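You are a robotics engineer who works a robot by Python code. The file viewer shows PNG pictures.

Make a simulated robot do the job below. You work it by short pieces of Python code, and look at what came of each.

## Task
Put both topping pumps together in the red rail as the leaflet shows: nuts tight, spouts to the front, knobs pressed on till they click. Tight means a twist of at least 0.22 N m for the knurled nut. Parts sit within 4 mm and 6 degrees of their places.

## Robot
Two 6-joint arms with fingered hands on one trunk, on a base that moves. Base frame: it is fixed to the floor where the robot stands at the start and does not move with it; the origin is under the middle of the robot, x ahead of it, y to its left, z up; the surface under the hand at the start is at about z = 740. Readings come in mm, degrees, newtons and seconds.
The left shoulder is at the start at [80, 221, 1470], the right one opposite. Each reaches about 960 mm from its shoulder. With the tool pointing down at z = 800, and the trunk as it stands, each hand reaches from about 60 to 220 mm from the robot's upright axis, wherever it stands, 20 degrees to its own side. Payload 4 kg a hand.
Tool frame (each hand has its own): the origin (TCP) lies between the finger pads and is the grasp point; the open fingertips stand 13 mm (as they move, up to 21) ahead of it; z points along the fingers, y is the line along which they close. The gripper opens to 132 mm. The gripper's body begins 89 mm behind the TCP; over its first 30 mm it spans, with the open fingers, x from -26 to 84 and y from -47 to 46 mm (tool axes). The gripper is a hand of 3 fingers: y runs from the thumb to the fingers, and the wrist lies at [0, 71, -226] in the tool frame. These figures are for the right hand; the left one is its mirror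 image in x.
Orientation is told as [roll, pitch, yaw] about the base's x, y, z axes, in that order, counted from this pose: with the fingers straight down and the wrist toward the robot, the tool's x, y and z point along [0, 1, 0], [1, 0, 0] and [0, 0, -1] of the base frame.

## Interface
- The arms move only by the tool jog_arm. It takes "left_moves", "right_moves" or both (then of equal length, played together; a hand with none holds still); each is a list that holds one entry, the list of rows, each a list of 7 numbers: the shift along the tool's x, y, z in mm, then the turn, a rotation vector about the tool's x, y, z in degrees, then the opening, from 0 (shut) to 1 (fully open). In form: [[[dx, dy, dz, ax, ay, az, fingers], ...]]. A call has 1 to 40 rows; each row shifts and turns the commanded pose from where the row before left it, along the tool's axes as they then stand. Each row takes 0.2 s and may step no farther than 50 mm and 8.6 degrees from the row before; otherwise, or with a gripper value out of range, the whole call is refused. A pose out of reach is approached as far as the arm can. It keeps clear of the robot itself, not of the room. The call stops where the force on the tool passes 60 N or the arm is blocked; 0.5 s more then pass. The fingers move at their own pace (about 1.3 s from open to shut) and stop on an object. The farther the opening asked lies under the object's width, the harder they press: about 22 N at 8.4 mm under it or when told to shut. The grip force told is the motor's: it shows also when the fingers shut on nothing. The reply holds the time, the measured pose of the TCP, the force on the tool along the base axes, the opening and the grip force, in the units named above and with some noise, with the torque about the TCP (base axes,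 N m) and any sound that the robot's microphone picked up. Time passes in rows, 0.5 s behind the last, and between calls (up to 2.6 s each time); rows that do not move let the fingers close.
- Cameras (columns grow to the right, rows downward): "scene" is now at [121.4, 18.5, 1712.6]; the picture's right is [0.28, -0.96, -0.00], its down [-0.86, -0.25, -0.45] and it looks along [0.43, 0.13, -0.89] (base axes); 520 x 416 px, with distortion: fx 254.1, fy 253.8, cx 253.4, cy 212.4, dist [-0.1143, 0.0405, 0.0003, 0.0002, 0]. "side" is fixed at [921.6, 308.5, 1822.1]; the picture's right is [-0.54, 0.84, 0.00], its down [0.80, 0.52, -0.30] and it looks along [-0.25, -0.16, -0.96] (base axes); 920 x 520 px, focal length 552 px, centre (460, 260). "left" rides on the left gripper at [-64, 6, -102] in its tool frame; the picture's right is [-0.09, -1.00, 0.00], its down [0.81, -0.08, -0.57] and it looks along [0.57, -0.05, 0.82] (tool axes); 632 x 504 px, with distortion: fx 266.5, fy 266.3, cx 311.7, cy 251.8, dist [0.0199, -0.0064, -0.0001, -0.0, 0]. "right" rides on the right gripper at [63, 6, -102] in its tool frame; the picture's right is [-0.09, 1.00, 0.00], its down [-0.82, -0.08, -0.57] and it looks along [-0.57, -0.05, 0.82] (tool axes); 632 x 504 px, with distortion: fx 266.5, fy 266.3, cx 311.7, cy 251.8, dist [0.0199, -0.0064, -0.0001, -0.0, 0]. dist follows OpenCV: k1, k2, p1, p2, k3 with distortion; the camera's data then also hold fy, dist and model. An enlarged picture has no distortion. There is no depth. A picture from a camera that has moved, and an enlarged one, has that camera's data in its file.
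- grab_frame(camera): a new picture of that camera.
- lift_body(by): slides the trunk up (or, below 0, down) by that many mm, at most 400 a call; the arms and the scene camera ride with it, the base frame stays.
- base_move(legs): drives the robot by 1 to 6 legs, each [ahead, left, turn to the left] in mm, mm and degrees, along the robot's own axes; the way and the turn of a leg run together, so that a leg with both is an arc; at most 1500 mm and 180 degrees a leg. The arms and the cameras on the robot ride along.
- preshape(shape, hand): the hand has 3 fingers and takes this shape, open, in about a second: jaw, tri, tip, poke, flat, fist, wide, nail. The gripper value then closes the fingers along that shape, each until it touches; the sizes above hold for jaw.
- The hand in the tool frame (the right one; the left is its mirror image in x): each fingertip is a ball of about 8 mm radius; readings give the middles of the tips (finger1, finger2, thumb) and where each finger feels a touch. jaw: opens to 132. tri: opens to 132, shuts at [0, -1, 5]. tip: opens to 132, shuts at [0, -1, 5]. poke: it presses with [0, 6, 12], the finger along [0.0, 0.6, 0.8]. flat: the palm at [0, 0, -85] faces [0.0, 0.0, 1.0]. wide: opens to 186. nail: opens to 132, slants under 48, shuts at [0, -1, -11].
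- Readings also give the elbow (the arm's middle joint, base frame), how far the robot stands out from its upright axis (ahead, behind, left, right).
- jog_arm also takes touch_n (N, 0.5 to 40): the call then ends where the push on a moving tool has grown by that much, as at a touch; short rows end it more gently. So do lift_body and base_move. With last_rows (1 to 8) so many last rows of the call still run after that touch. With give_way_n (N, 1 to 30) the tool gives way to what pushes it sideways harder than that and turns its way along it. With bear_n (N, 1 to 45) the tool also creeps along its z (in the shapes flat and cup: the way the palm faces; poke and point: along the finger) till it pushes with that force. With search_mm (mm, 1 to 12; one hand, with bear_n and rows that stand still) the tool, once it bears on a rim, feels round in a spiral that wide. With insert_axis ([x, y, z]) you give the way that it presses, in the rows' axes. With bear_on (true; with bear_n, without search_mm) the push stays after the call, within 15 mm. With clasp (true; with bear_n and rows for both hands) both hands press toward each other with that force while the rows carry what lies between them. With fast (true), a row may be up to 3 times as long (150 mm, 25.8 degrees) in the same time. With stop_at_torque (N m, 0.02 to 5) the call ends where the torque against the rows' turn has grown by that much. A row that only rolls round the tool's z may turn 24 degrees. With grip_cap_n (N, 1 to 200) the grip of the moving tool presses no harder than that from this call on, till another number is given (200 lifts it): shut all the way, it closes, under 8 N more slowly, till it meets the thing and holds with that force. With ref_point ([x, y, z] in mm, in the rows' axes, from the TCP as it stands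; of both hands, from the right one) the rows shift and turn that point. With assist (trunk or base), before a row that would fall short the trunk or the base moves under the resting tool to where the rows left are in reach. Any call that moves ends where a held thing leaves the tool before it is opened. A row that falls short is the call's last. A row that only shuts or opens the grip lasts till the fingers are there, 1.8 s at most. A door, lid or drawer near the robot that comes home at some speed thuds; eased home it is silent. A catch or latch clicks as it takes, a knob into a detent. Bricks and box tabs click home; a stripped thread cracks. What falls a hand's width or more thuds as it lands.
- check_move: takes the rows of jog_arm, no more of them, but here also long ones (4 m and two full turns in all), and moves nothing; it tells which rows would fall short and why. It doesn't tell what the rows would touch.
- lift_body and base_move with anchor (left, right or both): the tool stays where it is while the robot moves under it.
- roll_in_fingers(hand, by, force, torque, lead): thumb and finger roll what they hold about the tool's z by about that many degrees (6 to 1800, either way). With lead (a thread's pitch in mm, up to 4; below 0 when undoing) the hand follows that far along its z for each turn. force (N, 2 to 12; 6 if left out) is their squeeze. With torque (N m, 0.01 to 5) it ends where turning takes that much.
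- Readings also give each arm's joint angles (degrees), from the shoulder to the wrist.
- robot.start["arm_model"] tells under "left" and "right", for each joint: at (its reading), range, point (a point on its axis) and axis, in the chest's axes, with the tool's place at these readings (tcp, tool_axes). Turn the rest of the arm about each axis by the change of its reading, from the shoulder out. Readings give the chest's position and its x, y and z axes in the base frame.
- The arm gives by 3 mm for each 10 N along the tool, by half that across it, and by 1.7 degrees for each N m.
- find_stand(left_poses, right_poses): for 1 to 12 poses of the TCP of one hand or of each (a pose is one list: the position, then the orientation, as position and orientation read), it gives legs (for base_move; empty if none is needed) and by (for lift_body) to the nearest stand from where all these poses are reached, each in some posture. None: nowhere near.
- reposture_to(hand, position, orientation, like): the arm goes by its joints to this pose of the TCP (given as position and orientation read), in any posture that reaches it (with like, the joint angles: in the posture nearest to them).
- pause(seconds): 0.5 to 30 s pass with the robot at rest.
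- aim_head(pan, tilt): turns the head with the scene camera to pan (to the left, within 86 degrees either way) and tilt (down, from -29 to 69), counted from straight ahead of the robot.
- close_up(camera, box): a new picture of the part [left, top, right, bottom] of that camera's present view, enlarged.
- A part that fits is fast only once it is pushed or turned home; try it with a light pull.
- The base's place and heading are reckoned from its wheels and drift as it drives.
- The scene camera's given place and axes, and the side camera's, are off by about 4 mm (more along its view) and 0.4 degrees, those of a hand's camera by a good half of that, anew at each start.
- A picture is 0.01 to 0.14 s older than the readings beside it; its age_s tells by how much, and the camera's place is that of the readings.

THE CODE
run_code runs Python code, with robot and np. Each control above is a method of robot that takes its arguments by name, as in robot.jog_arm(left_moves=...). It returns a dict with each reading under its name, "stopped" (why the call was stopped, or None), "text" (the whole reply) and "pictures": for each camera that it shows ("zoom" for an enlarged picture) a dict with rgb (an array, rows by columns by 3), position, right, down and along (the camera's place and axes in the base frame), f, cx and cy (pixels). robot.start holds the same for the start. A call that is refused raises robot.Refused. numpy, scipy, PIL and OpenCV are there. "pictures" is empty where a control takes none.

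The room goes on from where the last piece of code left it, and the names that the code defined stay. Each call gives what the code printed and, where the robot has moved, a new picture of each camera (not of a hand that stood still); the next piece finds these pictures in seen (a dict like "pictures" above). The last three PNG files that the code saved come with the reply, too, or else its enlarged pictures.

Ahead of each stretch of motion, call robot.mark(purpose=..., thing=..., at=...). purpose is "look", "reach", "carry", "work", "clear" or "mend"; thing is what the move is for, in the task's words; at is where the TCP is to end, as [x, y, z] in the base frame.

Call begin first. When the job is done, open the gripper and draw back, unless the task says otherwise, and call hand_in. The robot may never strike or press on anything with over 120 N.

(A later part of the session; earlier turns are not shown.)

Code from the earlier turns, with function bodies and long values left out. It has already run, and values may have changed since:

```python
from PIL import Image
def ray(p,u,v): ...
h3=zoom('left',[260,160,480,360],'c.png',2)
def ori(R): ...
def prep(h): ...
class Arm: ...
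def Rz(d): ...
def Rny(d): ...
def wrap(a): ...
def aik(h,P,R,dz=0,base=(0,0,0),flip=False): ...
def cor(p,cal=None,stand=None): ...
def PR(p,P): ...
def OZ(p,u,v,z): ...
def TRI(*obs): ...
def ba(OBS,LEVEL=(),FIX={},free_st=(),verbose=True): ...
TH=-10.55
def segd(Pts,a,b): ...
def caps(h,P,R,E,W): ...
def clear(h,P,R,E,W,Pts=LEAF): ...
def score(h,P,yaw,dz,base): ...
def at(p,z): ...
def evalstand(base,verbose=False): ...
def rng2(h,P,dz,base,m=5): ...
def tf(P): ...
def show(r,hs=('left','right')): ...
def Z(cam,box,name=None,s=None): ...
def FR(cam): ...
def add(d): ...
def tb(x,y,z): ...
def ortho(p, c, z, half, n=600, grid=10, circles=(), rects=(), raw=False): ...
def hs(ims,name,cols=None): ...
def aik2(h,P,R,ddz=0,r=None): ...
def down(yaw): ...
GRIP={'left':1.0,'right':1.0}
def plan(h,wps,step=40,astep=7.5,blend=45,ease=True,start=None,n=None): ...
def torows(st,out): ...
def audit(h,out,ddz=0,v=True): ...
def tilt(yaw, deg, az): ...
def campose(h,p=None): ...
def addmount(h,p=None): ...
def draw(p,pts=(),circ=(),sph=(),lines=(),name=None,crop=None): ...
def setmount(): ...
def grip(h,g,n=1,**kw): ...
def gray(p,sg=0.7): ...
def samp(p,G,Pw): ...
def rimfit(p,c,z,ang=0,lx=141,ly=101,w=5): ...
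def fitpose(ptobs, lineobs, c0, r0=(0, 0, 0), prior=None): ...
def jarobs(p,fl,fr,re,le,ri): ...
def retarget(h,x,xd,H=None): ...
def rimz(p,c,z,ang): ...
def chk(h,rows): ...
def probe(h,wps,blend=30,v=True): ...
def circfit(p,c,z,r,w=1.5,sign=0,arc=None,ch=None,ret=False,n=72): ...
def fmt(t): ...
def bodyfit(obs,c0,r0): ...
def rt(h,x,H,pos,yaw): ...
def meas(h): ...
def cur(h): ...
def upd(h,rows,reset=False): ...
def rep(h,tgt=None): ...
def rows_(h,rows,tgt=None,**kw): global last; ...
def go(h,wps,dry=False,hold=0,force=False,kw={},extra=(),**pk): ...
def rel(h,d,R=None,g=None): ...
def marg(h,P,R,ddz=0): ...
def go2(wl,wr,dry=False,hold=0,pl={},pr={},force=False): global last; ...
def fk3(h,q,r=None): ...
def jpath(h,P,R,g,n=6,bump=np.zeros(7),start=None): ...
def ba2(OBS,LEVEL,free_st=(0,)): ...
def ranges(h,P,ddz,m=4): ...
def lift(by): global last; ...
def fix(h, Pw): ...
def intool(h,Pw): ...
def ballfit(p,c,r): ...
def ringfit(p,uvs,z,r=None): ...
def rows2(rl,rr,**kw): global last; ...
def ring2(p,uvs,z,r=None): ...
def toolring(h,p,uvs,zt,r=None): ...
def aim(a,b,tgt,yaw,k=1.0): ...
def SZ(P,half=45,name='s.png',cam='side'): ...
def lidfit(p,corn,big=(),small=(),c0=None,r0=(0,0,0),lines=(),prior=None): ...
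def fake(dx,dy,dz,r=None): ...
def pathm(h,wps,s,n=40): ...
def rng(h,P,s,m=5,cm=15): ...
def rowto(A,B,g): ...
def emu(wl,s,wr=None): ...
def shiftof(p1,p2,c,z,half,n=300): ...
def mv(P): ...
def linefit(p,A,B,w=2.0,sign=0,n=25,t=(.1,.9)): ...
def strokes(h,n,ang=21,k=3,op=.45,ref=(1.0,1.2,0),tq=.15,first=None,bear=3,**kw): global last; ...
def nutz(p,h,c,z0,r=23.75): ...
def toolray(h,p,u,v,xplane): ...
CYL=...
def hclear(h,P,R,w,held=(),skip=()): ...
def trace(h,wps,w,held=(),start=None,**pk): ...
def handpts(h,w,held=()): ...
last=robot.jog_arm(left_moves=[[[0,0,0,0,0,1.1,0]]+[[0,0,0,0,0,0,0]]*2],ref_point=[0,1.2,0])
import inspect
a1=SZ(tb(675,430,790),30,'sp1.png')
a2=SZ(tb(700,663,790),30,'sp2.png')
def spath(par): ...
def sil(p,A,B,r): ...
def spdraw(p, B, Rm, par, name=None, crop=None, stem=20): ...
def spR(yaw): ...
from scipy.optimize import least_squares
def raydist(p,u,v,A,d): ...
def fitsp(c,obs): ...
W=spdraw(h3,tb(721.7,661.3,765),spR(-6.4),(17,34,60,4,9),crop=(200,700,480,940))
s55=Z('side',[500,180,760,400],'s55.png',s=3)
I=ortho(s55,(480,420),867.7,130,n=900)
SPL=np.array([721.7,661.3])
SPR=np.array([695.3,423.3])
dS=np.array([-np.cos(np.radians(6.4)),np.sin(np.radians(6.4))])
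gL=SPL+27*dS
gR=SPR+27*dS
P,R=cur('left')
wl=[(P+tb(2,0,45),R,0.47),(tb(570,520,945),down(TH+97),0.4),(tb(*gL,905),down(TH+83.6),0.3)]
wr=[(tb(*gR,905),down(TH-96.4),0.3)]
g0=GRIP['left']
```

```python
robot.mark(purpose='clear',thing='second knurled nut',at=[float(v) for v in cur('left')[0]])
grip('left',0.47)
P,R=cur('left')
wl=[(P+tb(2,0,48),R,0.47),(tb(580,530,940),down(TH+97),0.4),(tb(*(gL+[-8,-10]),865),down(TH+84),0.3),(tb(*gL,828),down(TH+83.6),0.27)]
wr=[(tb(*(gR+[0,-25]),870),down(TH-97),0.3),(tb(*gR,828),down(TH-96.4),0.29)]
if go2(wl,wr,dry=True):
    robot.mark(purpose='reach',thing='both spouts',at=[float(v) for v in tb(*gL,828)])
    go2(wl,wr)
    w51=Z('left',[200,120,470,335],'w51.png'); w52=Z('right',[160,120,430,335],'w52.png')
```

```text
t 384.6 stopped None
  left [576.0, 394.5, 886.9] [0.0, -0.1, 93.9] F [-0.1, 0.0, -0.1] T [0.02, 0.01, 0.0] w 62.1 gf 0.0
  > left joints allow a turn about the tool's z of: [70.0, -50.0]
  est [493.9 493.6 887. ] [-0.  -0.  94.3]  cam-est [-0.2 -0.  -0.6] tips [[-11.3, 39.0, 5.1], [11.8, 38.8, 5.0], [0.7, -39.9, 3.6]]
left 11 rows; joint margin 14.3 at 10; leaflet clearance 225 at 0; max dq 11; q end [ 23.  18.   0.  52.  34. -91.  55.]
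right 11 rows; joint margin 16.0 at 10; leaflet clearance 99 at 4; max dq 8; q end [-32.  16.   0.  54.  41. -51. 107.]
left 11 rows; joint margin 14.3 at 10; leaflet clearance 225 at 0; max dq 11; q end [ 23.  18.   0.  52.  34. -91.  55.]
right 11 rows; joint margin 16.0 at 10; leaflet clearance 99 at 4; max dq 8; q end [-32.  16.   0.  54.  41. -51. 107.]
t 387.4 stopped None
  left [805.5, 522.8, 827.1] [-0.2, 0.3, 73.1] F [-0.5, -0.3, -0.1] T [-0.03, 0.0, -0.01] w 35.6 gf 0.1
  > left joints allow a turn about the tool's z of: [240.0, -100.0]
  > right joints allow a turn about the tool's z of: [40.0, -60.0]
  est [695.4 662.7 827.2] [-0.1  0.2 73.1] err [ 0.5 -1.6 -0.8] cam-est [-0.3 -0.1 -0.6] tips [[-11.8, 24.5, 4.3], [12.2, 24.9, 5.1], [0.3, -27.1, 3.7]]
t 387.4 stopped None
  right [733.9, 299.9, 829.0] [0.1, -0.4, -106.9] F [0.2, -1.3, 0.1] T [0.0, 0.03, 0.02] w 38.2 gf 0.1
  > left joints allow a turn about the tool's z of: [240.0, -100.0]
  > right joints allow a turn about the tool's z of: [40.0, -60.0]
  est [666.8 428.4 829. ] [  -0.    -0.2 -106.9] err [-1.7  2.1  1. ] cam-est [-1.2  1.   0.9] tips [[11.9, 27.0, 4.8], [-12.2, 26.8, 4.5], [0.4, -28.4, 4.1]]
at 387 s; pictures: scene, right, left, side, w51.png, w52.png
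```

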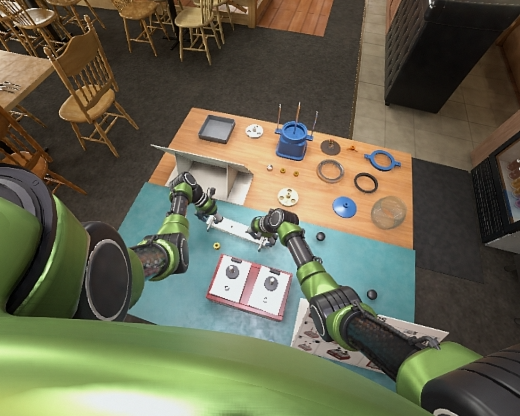

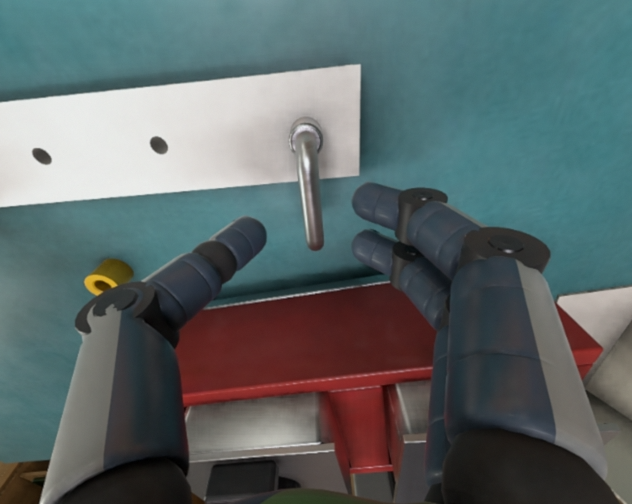

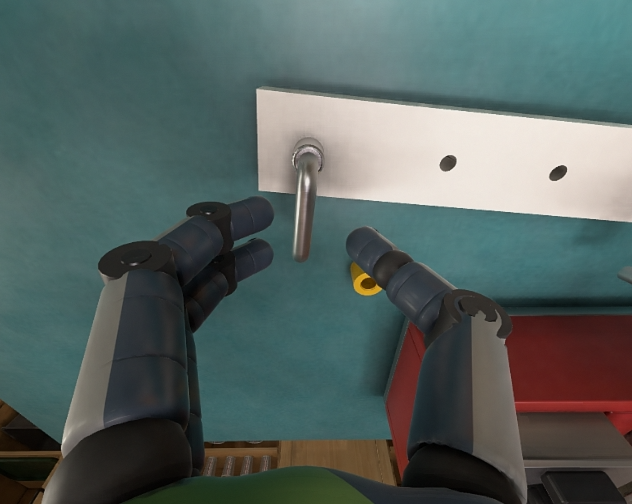

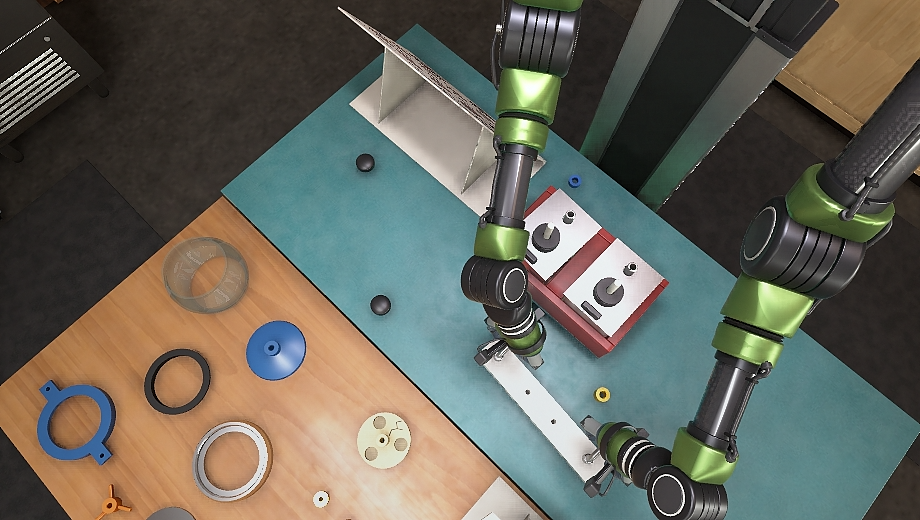

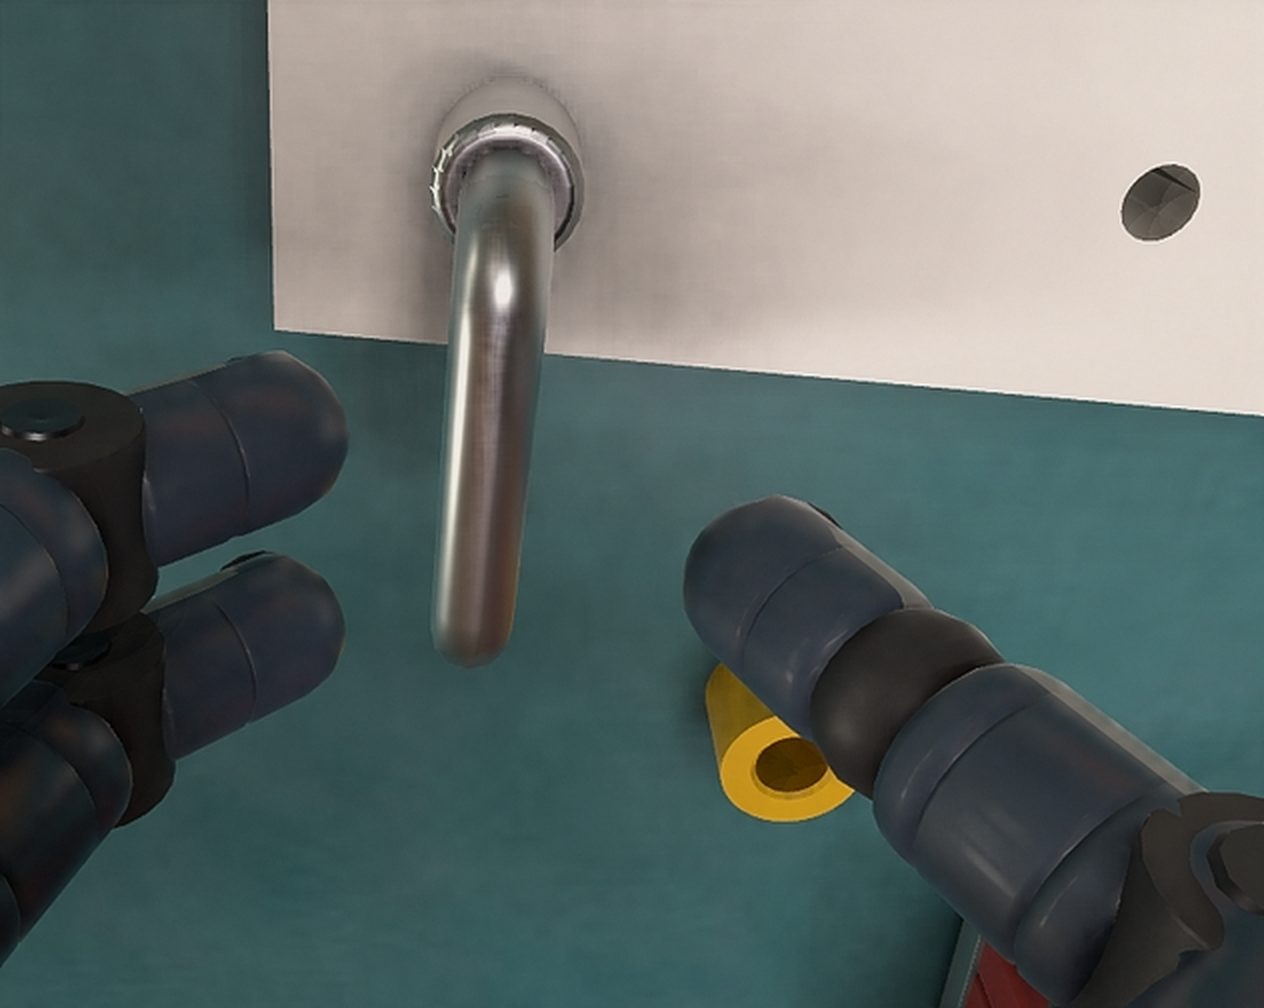

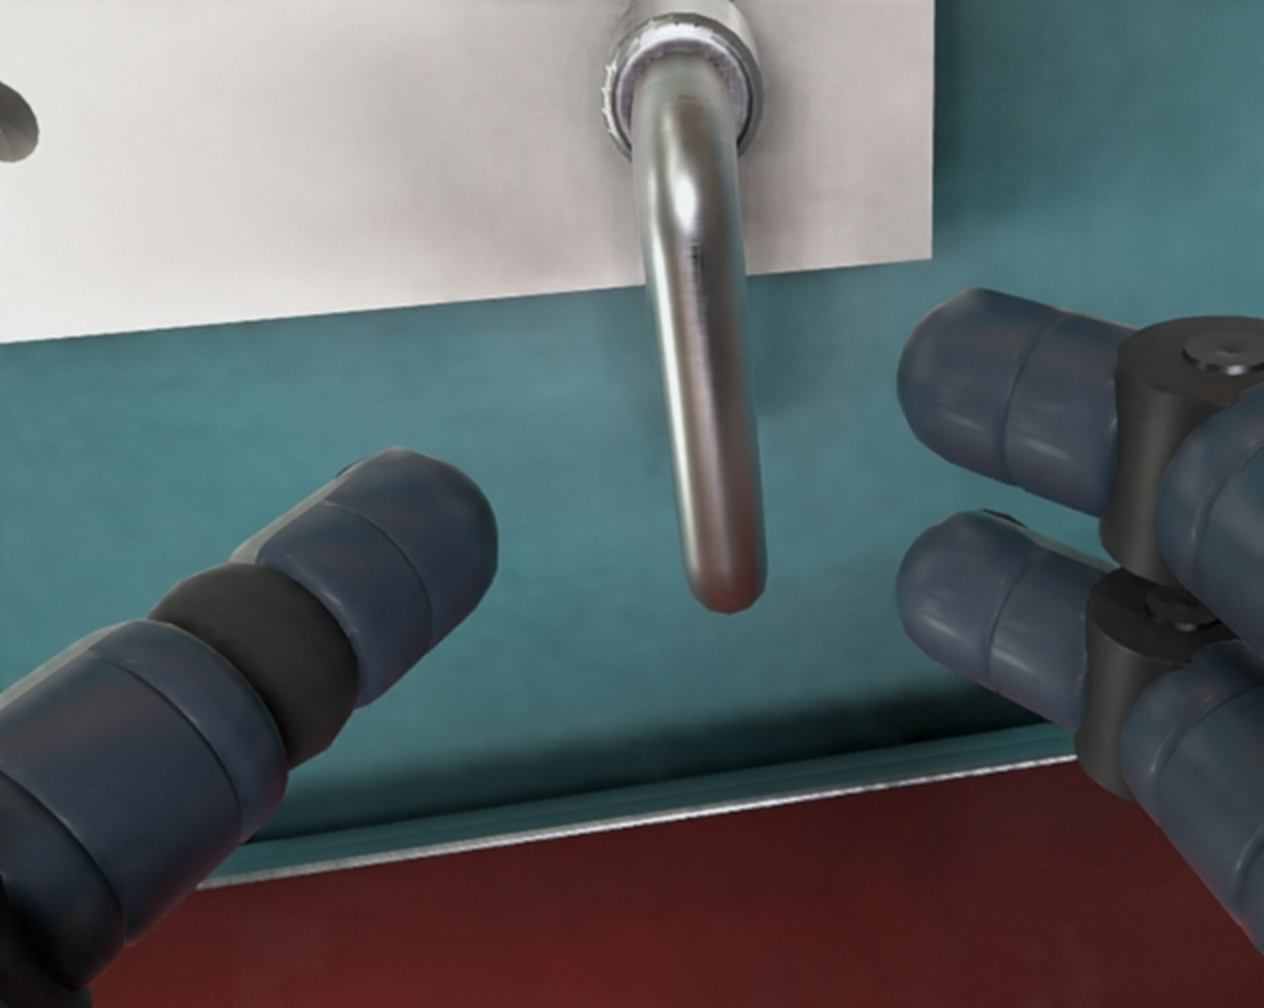

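```python
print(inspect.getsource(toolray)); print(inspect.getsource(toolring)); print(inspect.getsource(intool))
def TZ(h,p,u,v,zt):
    o,d=toolray(h,p,u,v); return o+d*(zt-o[2])/d[2]
for h,p,pts,zt in(('left',w51,[(446,400),(540,400),(433,600),(519,600)],33),('right',w52,[(648,300),(749,300),(678,540),(765,540)],35)):
    Q=np.array([TZ(h,p,u,v,zt) for u,v in pts]); print(h,Q.round(1)); A=(Q[0]+Q[1])/2; B=(Q[2]+Q[3])/2; print(' mid',A.round(2),B.round(2),'ang',np.degrees(np.arctan((B-A)[1]/(B-A)[0])).round(2),'dia',np.linalg.norm(Q[0]-Q[1]).round(1),np.linalg.norm(Q[2]-Q[3]).round(1))
print(TZ('left',w51,507,185,46.7),TZ('left',w51,430,185,46.7),TZ('left',w51,584,185,46.7))
print(TZ('right',w52,682,91,48.5),TZ('right',w52,602,91,48.5),TZ('right',w52,763,91,48.5))
s56=Z('side',[500,180,760,400],'s56.png',s=3)
I=ortho(s56,(460,420),894.5,120,n=960); I.save('o56.png')
```

```text
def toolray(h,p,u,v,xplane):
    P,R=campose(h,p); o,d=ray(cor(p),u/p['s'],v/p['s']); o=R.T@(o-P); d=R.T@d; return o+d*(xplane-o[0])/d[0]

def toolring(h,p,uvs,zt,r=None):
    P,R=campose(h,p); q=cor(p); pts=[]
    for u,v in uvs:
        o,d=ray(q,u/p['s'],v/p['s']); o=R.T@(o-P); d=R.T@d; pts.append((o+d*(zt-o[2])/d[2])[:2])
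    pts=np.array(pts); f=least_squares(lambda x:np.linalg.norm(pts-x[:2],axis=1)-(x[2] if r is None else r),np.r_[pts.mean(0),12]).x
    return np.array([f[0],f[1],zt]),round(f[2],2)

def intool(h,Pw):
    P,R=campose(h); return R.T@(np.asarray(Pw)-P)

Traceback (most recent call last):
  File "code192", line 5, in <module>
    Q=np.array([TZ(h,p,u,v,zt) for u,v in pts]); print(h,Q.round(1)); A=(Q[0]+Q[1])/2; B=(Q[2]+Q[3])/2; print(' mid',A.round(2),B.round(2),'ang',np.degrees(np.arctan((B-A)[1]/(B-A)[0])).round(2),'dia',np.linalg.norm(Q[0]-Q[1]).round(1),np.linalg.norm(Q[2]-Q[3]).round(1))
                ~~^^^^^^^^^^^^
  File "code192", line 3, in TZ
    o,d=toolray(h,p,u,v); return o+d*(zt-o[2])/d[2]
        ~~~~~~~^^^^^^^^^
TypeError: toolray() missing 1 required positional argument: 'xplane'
at 387 s; pictures: none, as the robot has not moved
```

```python
def TRAY(h,p,u,v):
    P,R=campose(h,p); o,d=ray(cor(p),u/p['s'],v/p['s']); return R.T@(o-P),R.T@d
def TZ(h,p,u,v,zt):
    o,d=TRAY(h,p,u,v); return o+d*(zt-o[2])/d[2]
def pipe(h,p,pts,zt):
    Q=np.array([TZ(h,p,u,v,zt) for u,v in pts]); A=(Q[0]+Q[1])/2; B=(Q[2]+Q[3])/2
    y0=A[1]+(B-A)[1]*(0-A[0])/(B-A)[0]
    print(h,' mid',A.round(2),B.round(2),'y at 0 %.2f'%y0,'ang',np.degrees(np.arctan((B-A)[1]/(B-A)[0])).round(2),'dia',np.linalg.norm(Q[0]-Q[1]).round(1),np.linalg.norm(Q[2]-Q[3]).round(1))
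pipe('left',w51,[(446,400),(540,400),(433,600),(519,600)],33)
pipe('right',w52,[(648,300),(749,300),(678,540),(765,540)],35)
print(TZ('left',w51,507,185,46.7),TZ('left',w51,430,185,46.7),TZ('left',w51,584,185,46.7))
print(TZ('right',w52,682,91,48.5),TZ('right',w52,602,91,48.5),TZ('right',w52,763,91,48.5))
for h,p,uv,zt in(('left',w51,(507,185),46.7),('right',w52,(682,91),48.5)):
    Pc,Rc=campose(h,p); print(h,'world',tf(Pc+Rc@TZ(h,p,*uv,zt)))
s56=Z('side',[500,180,760,400],'s56.png',s=3)
I=ortho(s56,(460,420),894.5,120,n=960); I.save('o56.png')
```

```text
left  mid [-4.   3.2 33. ] [24.9  3.1 33. ] y at 0 3.16 ang -0.17 dia 11.2 11.3
right  mid [ 9.8  1.1 35. ] [-21.6   1.   35. ] y at 0 1.06 ang 0.29 dia 11.2 10.9
[-25.2   3.5  46.7] [-24.4  12.6  46.7] [-26.1  -5.5  46.7]
[28.9  1.  48.5] [29.7 -7.8 48.5] [28.  10.  48.5]
left world [720.6 663.1 779.9]
right world [694.  425.  781.3]
at 387 s; pictures: o56.png
```

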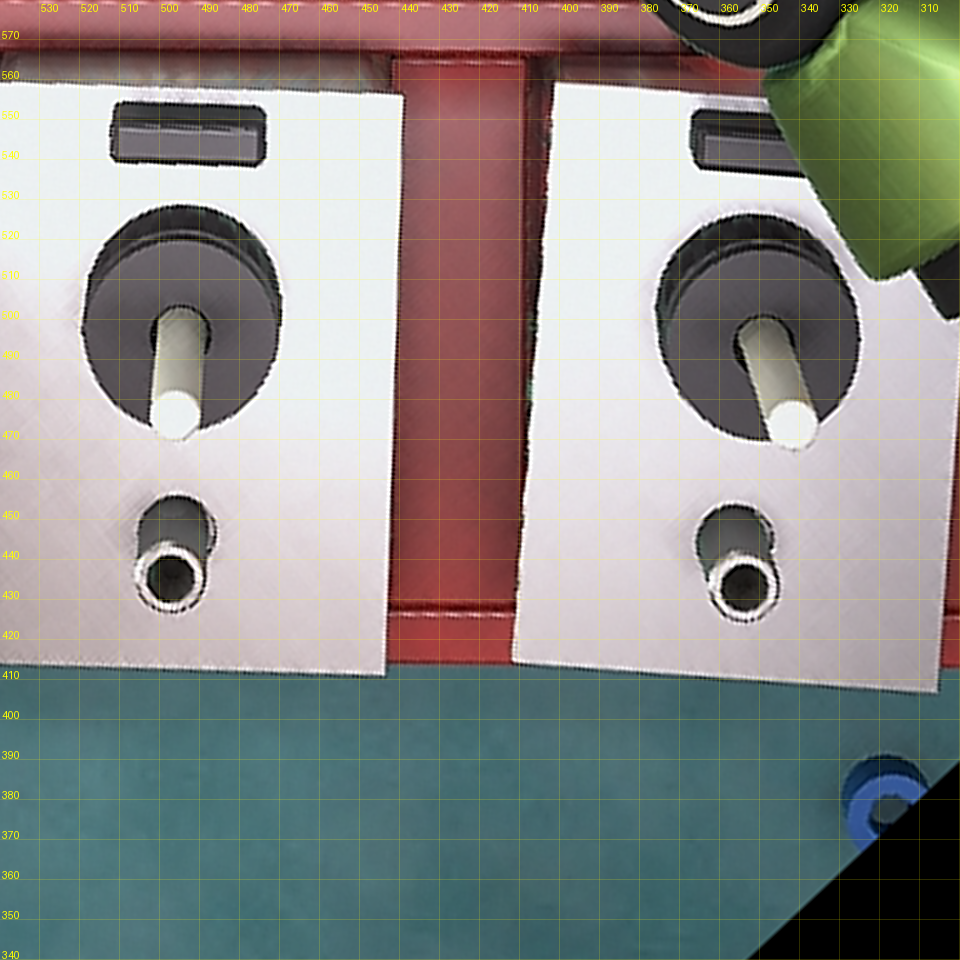

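```python
print(TZ('left',w51,347,435,4.3),TZ('left',w51,345,625,5),TZ('left',w51,684,590,3.7))
print(TZ('right',w52,897,375,4.8),TZ('right',w52,896,590,4.5),TZ('right',w52,497,540,4.1))
Pl,Rl=cur('left'); Pr,Rr=cur('right')
tl=Pl+Rl@[1.8,3.7,28.7]; tr=Pr+Rr@[1.9,1.7,30.7]
robot.mark(purpose='reach',thing='both spouts',at=[float(v) for v in tl])
go2([(tl,down(TH+83.6),0.2)],[(tr,down(TH-96.4),0.22)],pl=dict(step=15),pr=dict(step=15))
w53=Z('left',[200,120,470,335],'w53.png'); w54=Z('right',[160,120,430,335],'w54.png')
```

```text
[-12.5  17.2   4.3] [10.3 17.2  5. ] [  1.6 -17.7   3.7]
[12.6 19.5  4.8] [-10.4  19.2   4.5] [ -0.7 -19.3   4.1]
left 4 rows; joint margin 8.2 at 3; leaflet clearance 373 at 0; max dq 4; q end [ 23.  21.   0.  42.  34. -86.  51.]
right 4 rows; joint margin 9.6 at 3; leaflet clearance 103 at 1; max dq 4; q end [-32.  19.   0.  45.  45. -46. 101.]
t 389.4 stopped None
  left [804.4, 529.0, 797.4] [0.1, -0.2, 73.2] F [-0.2, 0.1, -1.1] T [0.01, 0.0, 0.03] w 25.9 gf 0.1
  > left joints allow a turn about the tool's z of: [40.0, -100.0]
  > right joints allow a turn about the tool's z of: [40.0, -30.0]
  est [693.8 666.9 798.5] [ 0.  -0.  73.1] err [-0.3  0.5  0. ] cam-est [-1.3  1.8  1.3] tips [[-11.5, 20.4, 5.3], [12.5, 20.5, 4.1], [0.1, -21.3, 3.8]]
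t 389.4 stopped None
  right [735.8, 295.8, 798.5] [0.1, 0.5, -106.9] F [0.7, 0.4, 0.3] T [-0.04, 0.0, -0.01] w 29.3 gf 0.0
  > left joints allow a turn about the tool's z of: [40.0, -100.0]
  > right joints allow a turn about the tool's z of: [40.0, -30.0]
  est [668.6 426.2 798.2] [   0.     0.1 -107. ] err [ 0.1 -0.2 -0.1] cam-est [ 0.   0.  -0.9] tips [[11.6, 23.1, 4.5], [-12.3, 22.5, 5.0], [-1.2, -24.0, 4.2]]
at 389 s; pictures: scene, right, left, side, w53.png, w54.png
```

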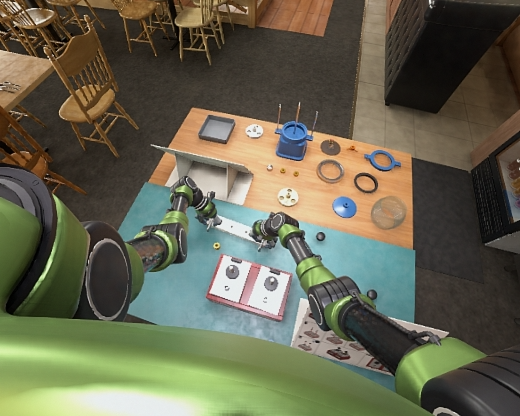

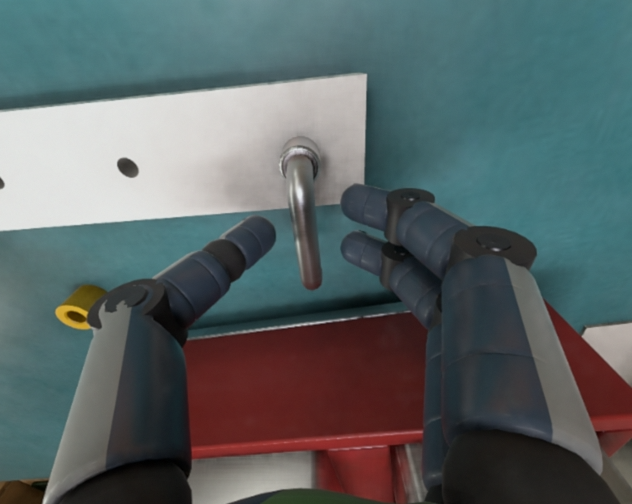

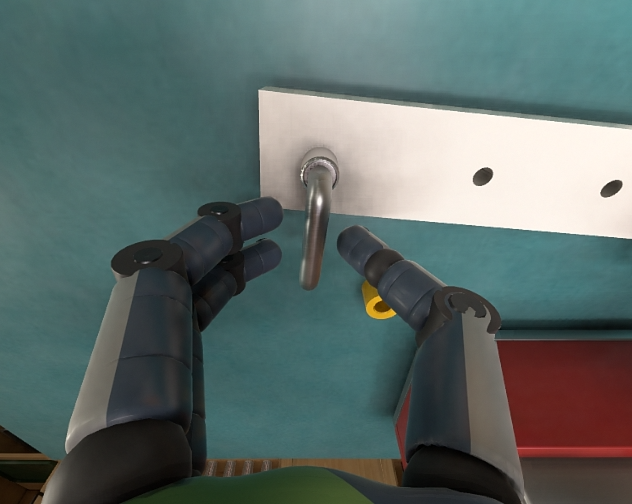

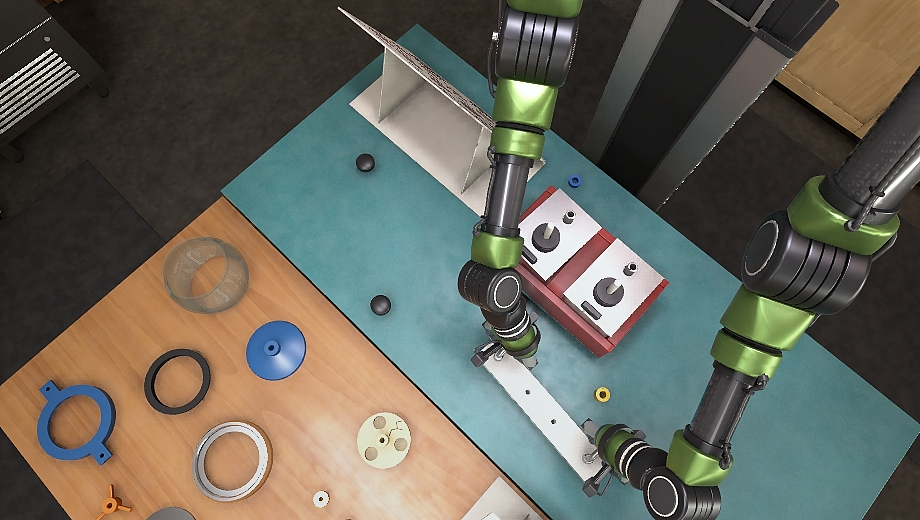

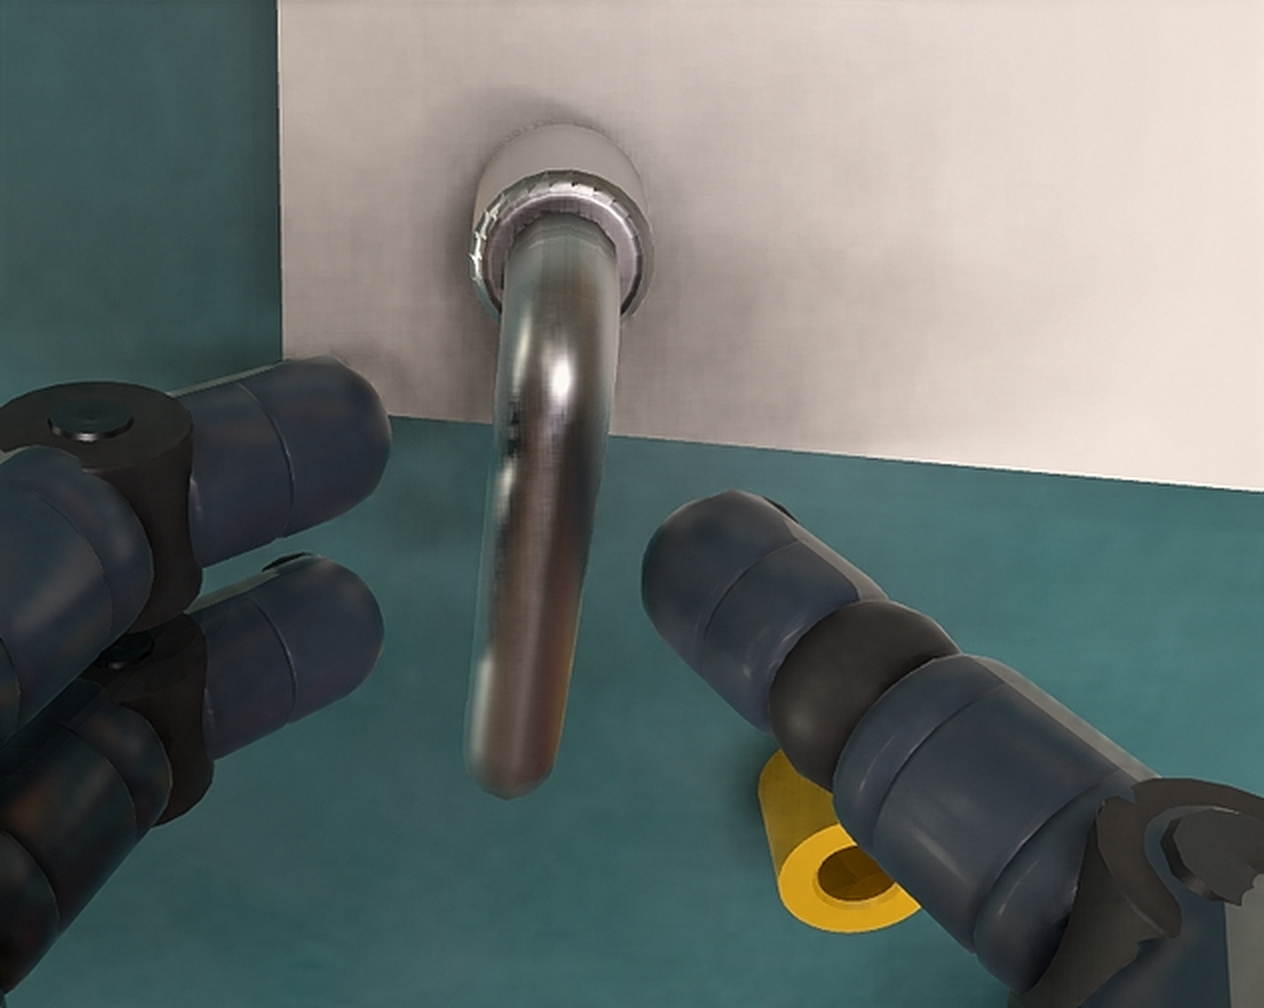

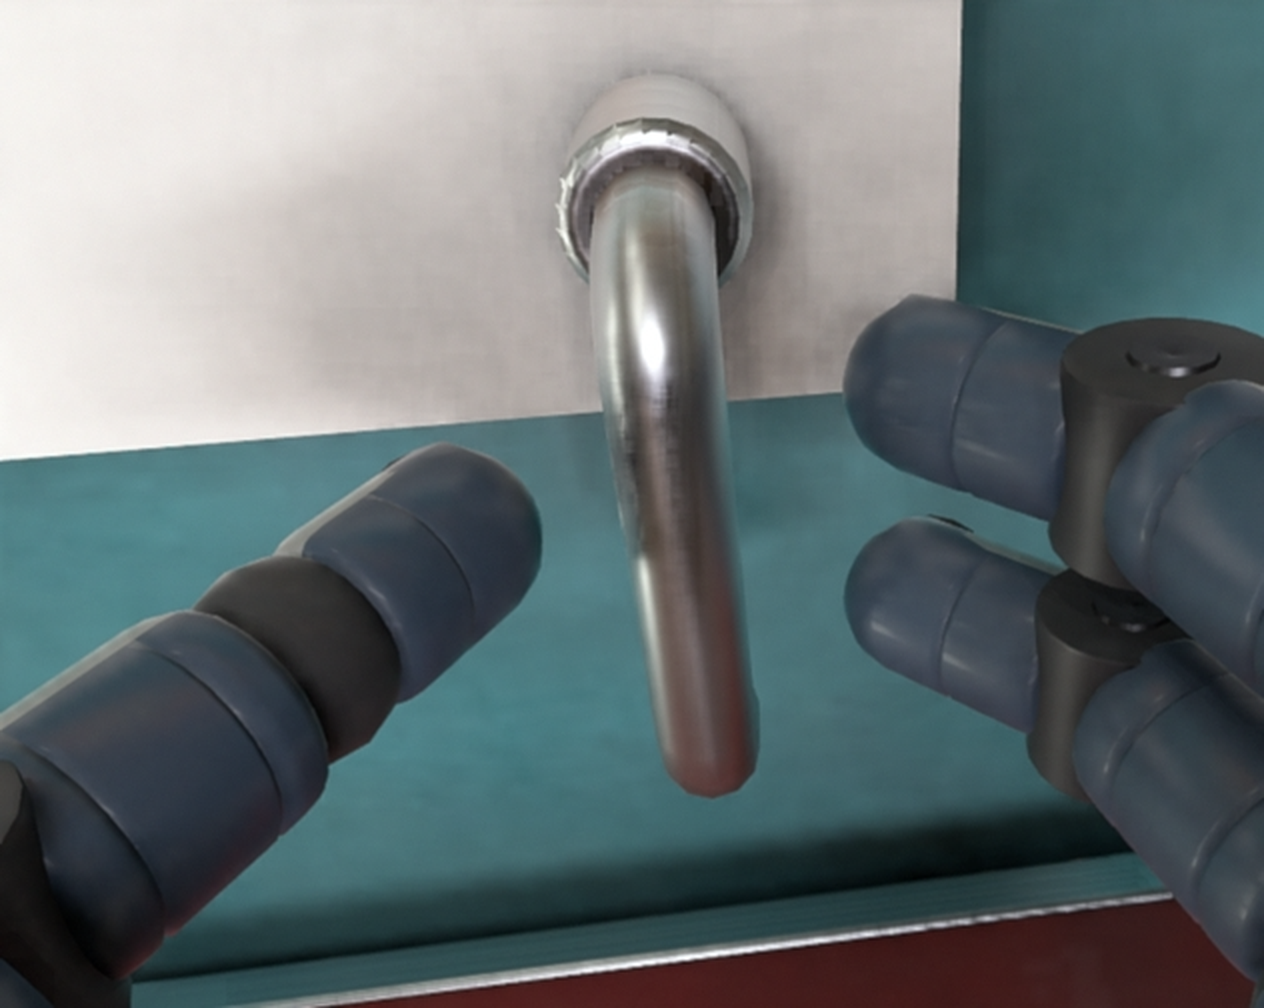

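```python
pipe('left',w53,[(494,430),(609,430),(468,700),(570,700)],4.5)
pipe('right',w54,[(603,400),(727,400),(655,700),(753,700)],4.5)
print(TZ('left',w53,562,254,18),TZ('left',w53,469,254,18),TZ('left',w53,655,254,18))
print(TZ('right',w54,654,208,18),TZ('right',w54,557,208,18),TZ('right',w54,752,208,18))
print(TZ('left',w53,390,435,4.3),TZ('left',w53,383,625,5),TZ('left',w53,642,580,3.7))
print(TZ('right',w54,843,380,4.8),TZ('right',w54,845,595,4.5),TZ('right',w54,541,540,4.1))
print('tri L',tf(TRI((w53,562,254),(w51,507,185),(a2,572,516))[0]),'R',tf(TRI((w54,654,208),(w52,682,91),(a1,570,475))[0]))
```

```text
left  mid [-14.8  -2.2   4.5] [18.3 -2.1  4.5] y at 0 -2.15 ang 0.06 dia 11.0 11.3
right  mid [12.2 -1.5  4.5] [-22.7  -1.3   4.5] y at 0 -1.41 ang -0.38 dia 11.2 10.4
[-27.3  -2.1  18. ] [-26.4   7.   18. ] [-28.2 -11.2  18. ]
[25.4 -1.4 18. ] [ 26.3 -10.4  18. ] [24.6  7.7 18. ]
[-12.9  13.1   4.3] [ 9.9 13.2  5. ] [  0.8 -13.2   3.7]
[12.6 14.6  4.8] [-10.6  14.1   4.5] [ -1.1 -15.1   4.1]
tri L [720.7 662.9 781.6] R [695.9 424.1 787.7]
at 389 s; pictures: none, as the robot has not moved
```

```python
def both(rl,rr,**kw):
    global last
    last=robot.jog_arm(left_moves=[rl],right_moves=[rr],**kw)
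    for h,r in(('left',rl),('right',rr)): GRIP[h]=r[-1][6]; upd(h,r); rep(h)
robot.mark(purpose='reach',thing='both spouts',at=[float(v) for v in cur('left')[0]])
z6=[0]*6
both([[0,-1.9,0.3,0,0,0,0.15],z6+[0.12],z6+[0],z6+[0]],[[-0.5,-0.9,0.3,0,0,0,0.17],z6+[0.14],z6+[0],z6+[0]],grip_cap_n=14)
w55=Z('left',[200,120,470,335],'w55.png'); w56=Z('right',[160,120,430,335],'w56.png')
```

```text
t 391.7 stopped None
  left [803.6, 527.5, 798.2] [0.1, -0.2, 73.2] F [-0.3, 0.1, 0.2] T [0.01, -0.03, 0.0] w 13.0 gf 13.7
  > left_touch: [[-11.6, 6.3, 3.6], [11.1, 4.4, 4.9], [0.4, -5.2, 2.8]]
  > right_touch: [[11.0, 6.0, 2.9], [-10.0, 6.1, 4.1], [0.1, -5.2, 2.7]]
  > left joints allow a turn about the tool's z of: [50.0, -100.0]
  > right joints allow a turn about the tool's z of: [40.0, -30.0]
  est [693.5 665.2 798.4] [ 0.  -0.1 73.1]  cam-est [-0.1  0.2  0.9] tips [[-11.9, 12.2, 3.7], [12.2, 10.7, 3.4], [0.6, -11.8, 2.1]]
t 391.7 stopped None
  right [733.6, 297.1, 797.5] [0.1, 0.5, -106.9] F [0.1, -0.6, -0.6] T [0.01, 0.0, -0.03] w 9.7 gf 13.9
  > left_touch: [[-11.6, 6.3, 3.6], [11.1, 4.4, 4.9], [0.4, -5.2, 2.8]]
  > right_touch: [[11.0, 6.0, 2.9], [-10.0, 6.1, 4.1], [0.1, -5.2, 2.7]]
  > left joints allow a turn about the tool's z of: [50.0, -100.0]
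  > right joints allow a turn about the tool's z of: [40.0, -30.0]
  est [667.9 427.  797.8] [   0.     0.2 -106.9]  cam-est [-0.5 -0.2 -0.1] tips [[12.7, 10.8, 4.9], [-12.1, 11.6, 4.8], [0.3, -11.1, 3.1]]
at 392 s; pictures: scene, right, left, side, w55.png, w56.png
```

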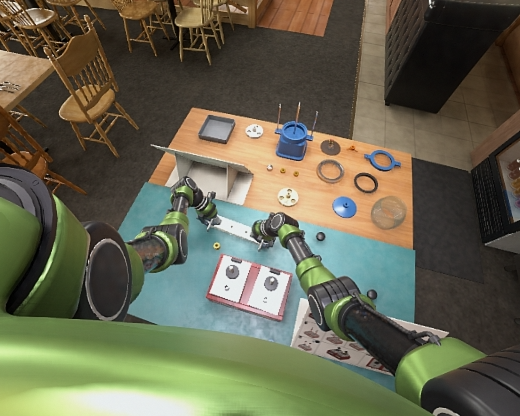

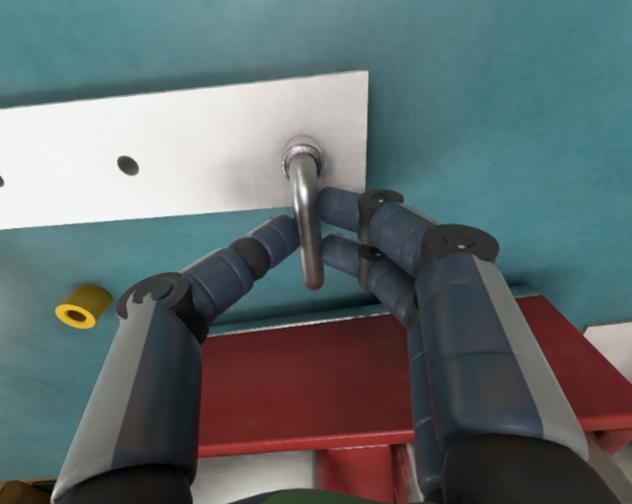

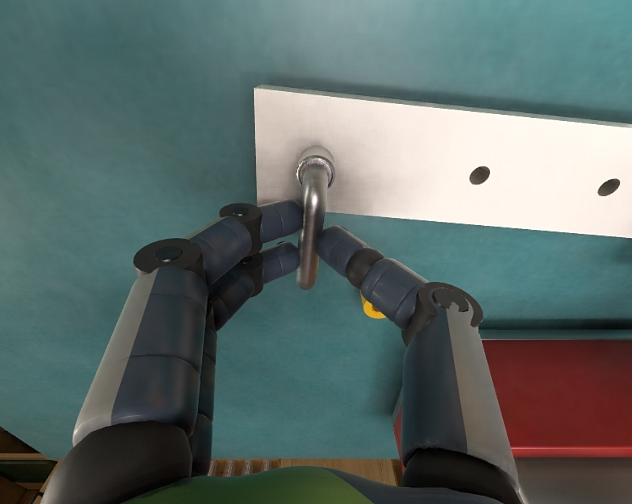

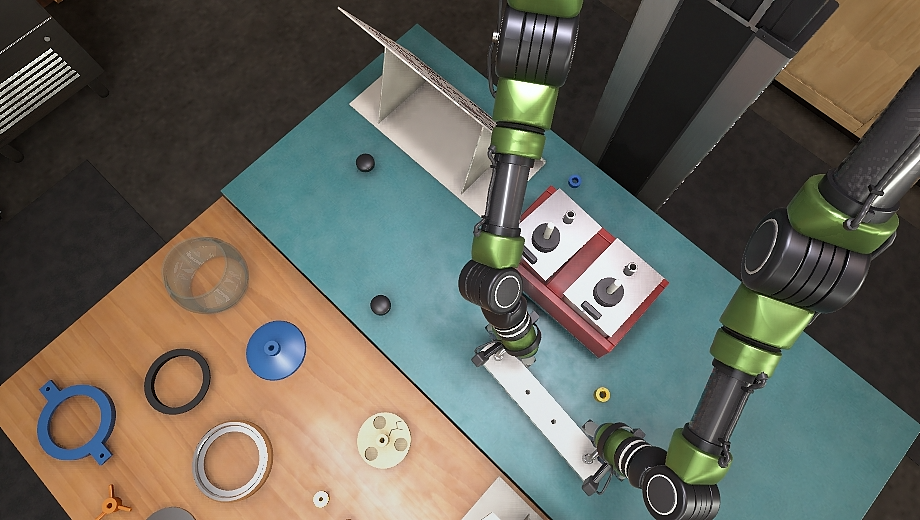

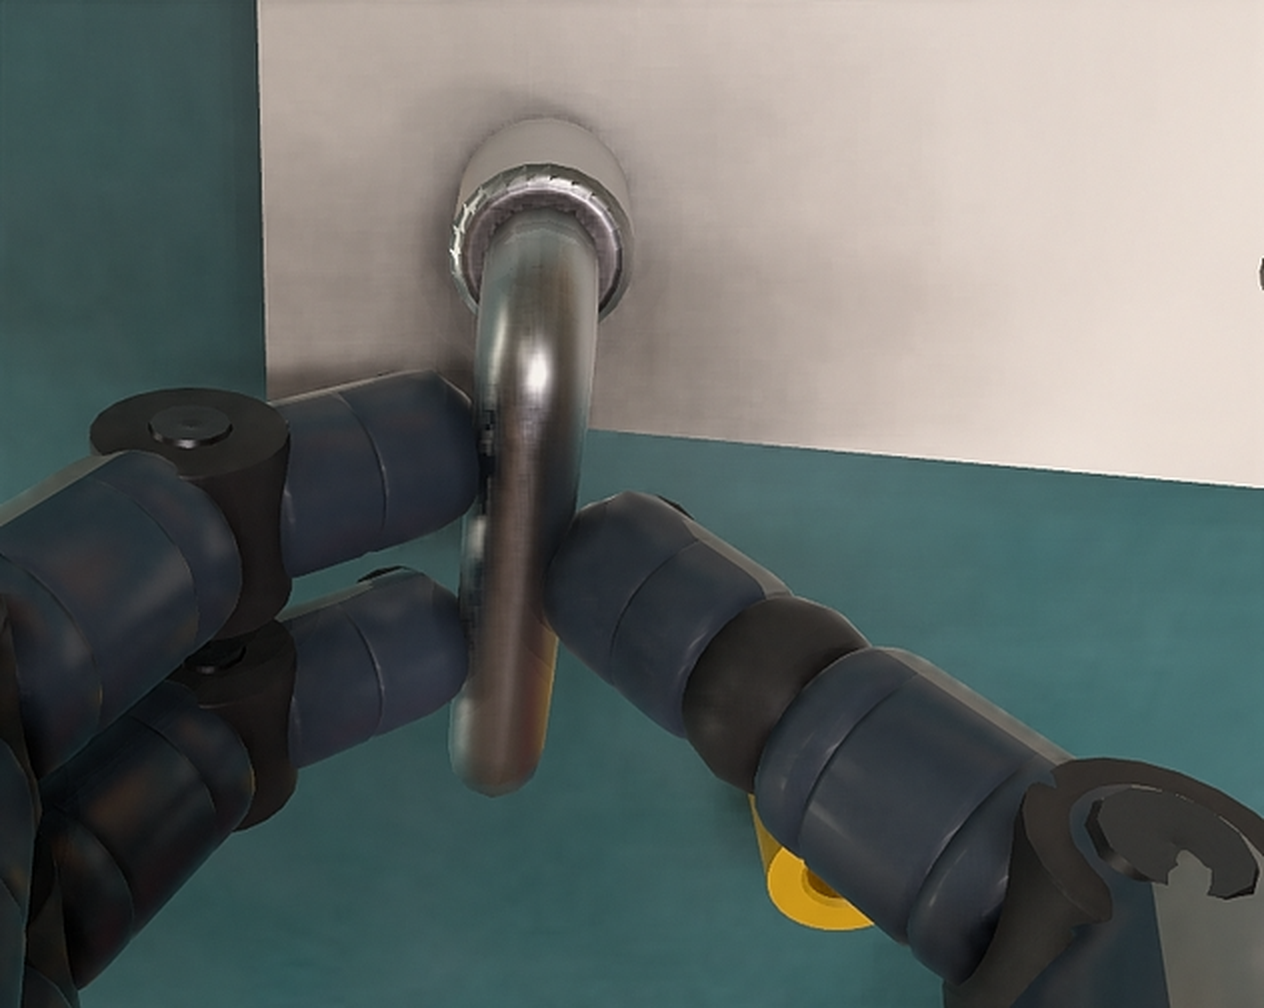

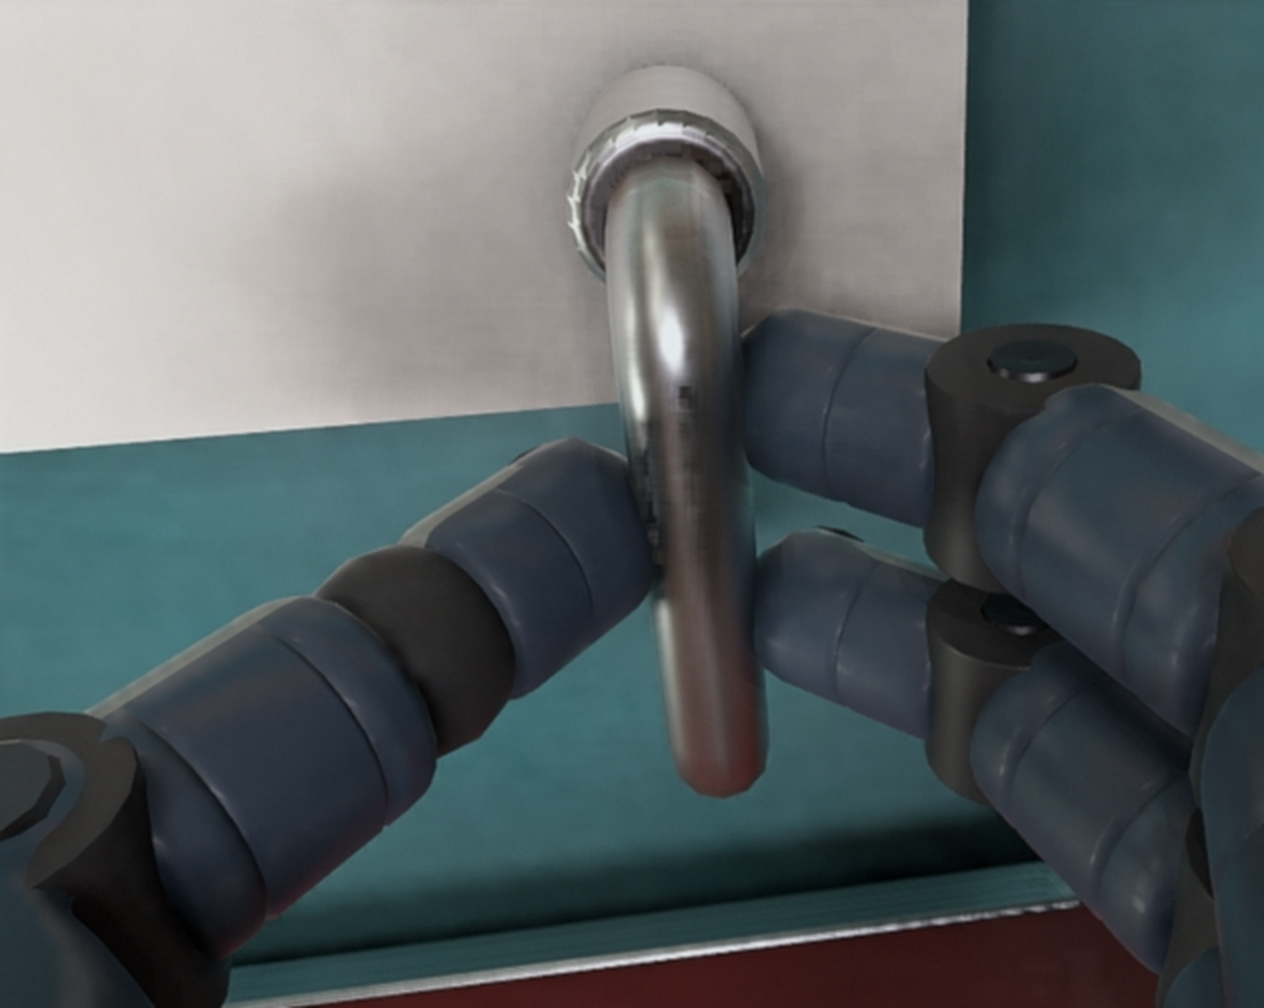

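```python
robot.mark(purpose='carry',thing='both spouts',at=[float(v) for v in cur('left')[0]+[0,0,38]])
up=[[0,0,-d,0,0,0,0] for d in (3,5,6,8,8,8)]
both(up,up,touch_n=4)
w57=Z('left',[200,120,470,335],'w57.png'); w58=Z('right',[160,120,430,335],'w58.png')
s57=SZ(tb(715,662,810),30,'s57.png')
```

```text
t 393.9 stopped None
  left [804.5, 527.1, 837.5] [0.1, -0.2, 73.2] F [-0.3, 0.2, -0.3] T [0.05, 0.03, 0.02] w 12.9 gf 14.0
  > left_touch: [[-12.1, 6.3, 4.3], [11.1, 4.6, 5.1], [0.0, -4.3, 4.3]]
  > right_touch: [[10.4, 5.8, 3.5], [-11.0, 6.2, 3.7], [0.9, -5.3, 3.0]]
  > left joints allow a turn about the tool's z of: [240.0, -100.0]
  > right joints allow a turn about the tool's z of: [40.0, -60.0]
  est [693.7 665.5 836.7] [ 0.1 -0.1 73.1]  cam-est [0.1 1.6 1. ] tips [[-12.1, 11.1, 3.8], [12.2, 10.7, 3.4], [0.6, -11.8, 2.1]]
t 393.9 stopped None
  right [735.7, 296.1, 836.1] [0.1, 0.5, -106.9] F [0.9, 0.8, -0.5] T [0.01, -0.01, 0.01] w 9.7 gf 13.9
  > left_touch: [[-12.1, 6.3, 4.3], [11.1, 4.6, 5.1], [0.0, -4.3, 4.3]]
  > right_touch: [[10.4, 5.8, 3.5], [-11.0, 6.2, 3.7], [0.9, -5.3, 3.0]]
  > left joints allow a turn about the tool's z of: [240.0, -100.0]
  > right joints allow a turn about the tool's z of: [40.0, -60.0]
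  est [668.  426.6 835.8] [   0.1    0.3 -106.9]  cam-est [-0.1 -0.3 -0.5] tips [[12.7, 10.8, 4.9], [-12.1, 11.6, 4.8], [-0.1, -11.8, 3.0]]
at 394 s; pictures: scene, right, left, side, w57.png, w58.png, s57.png
```

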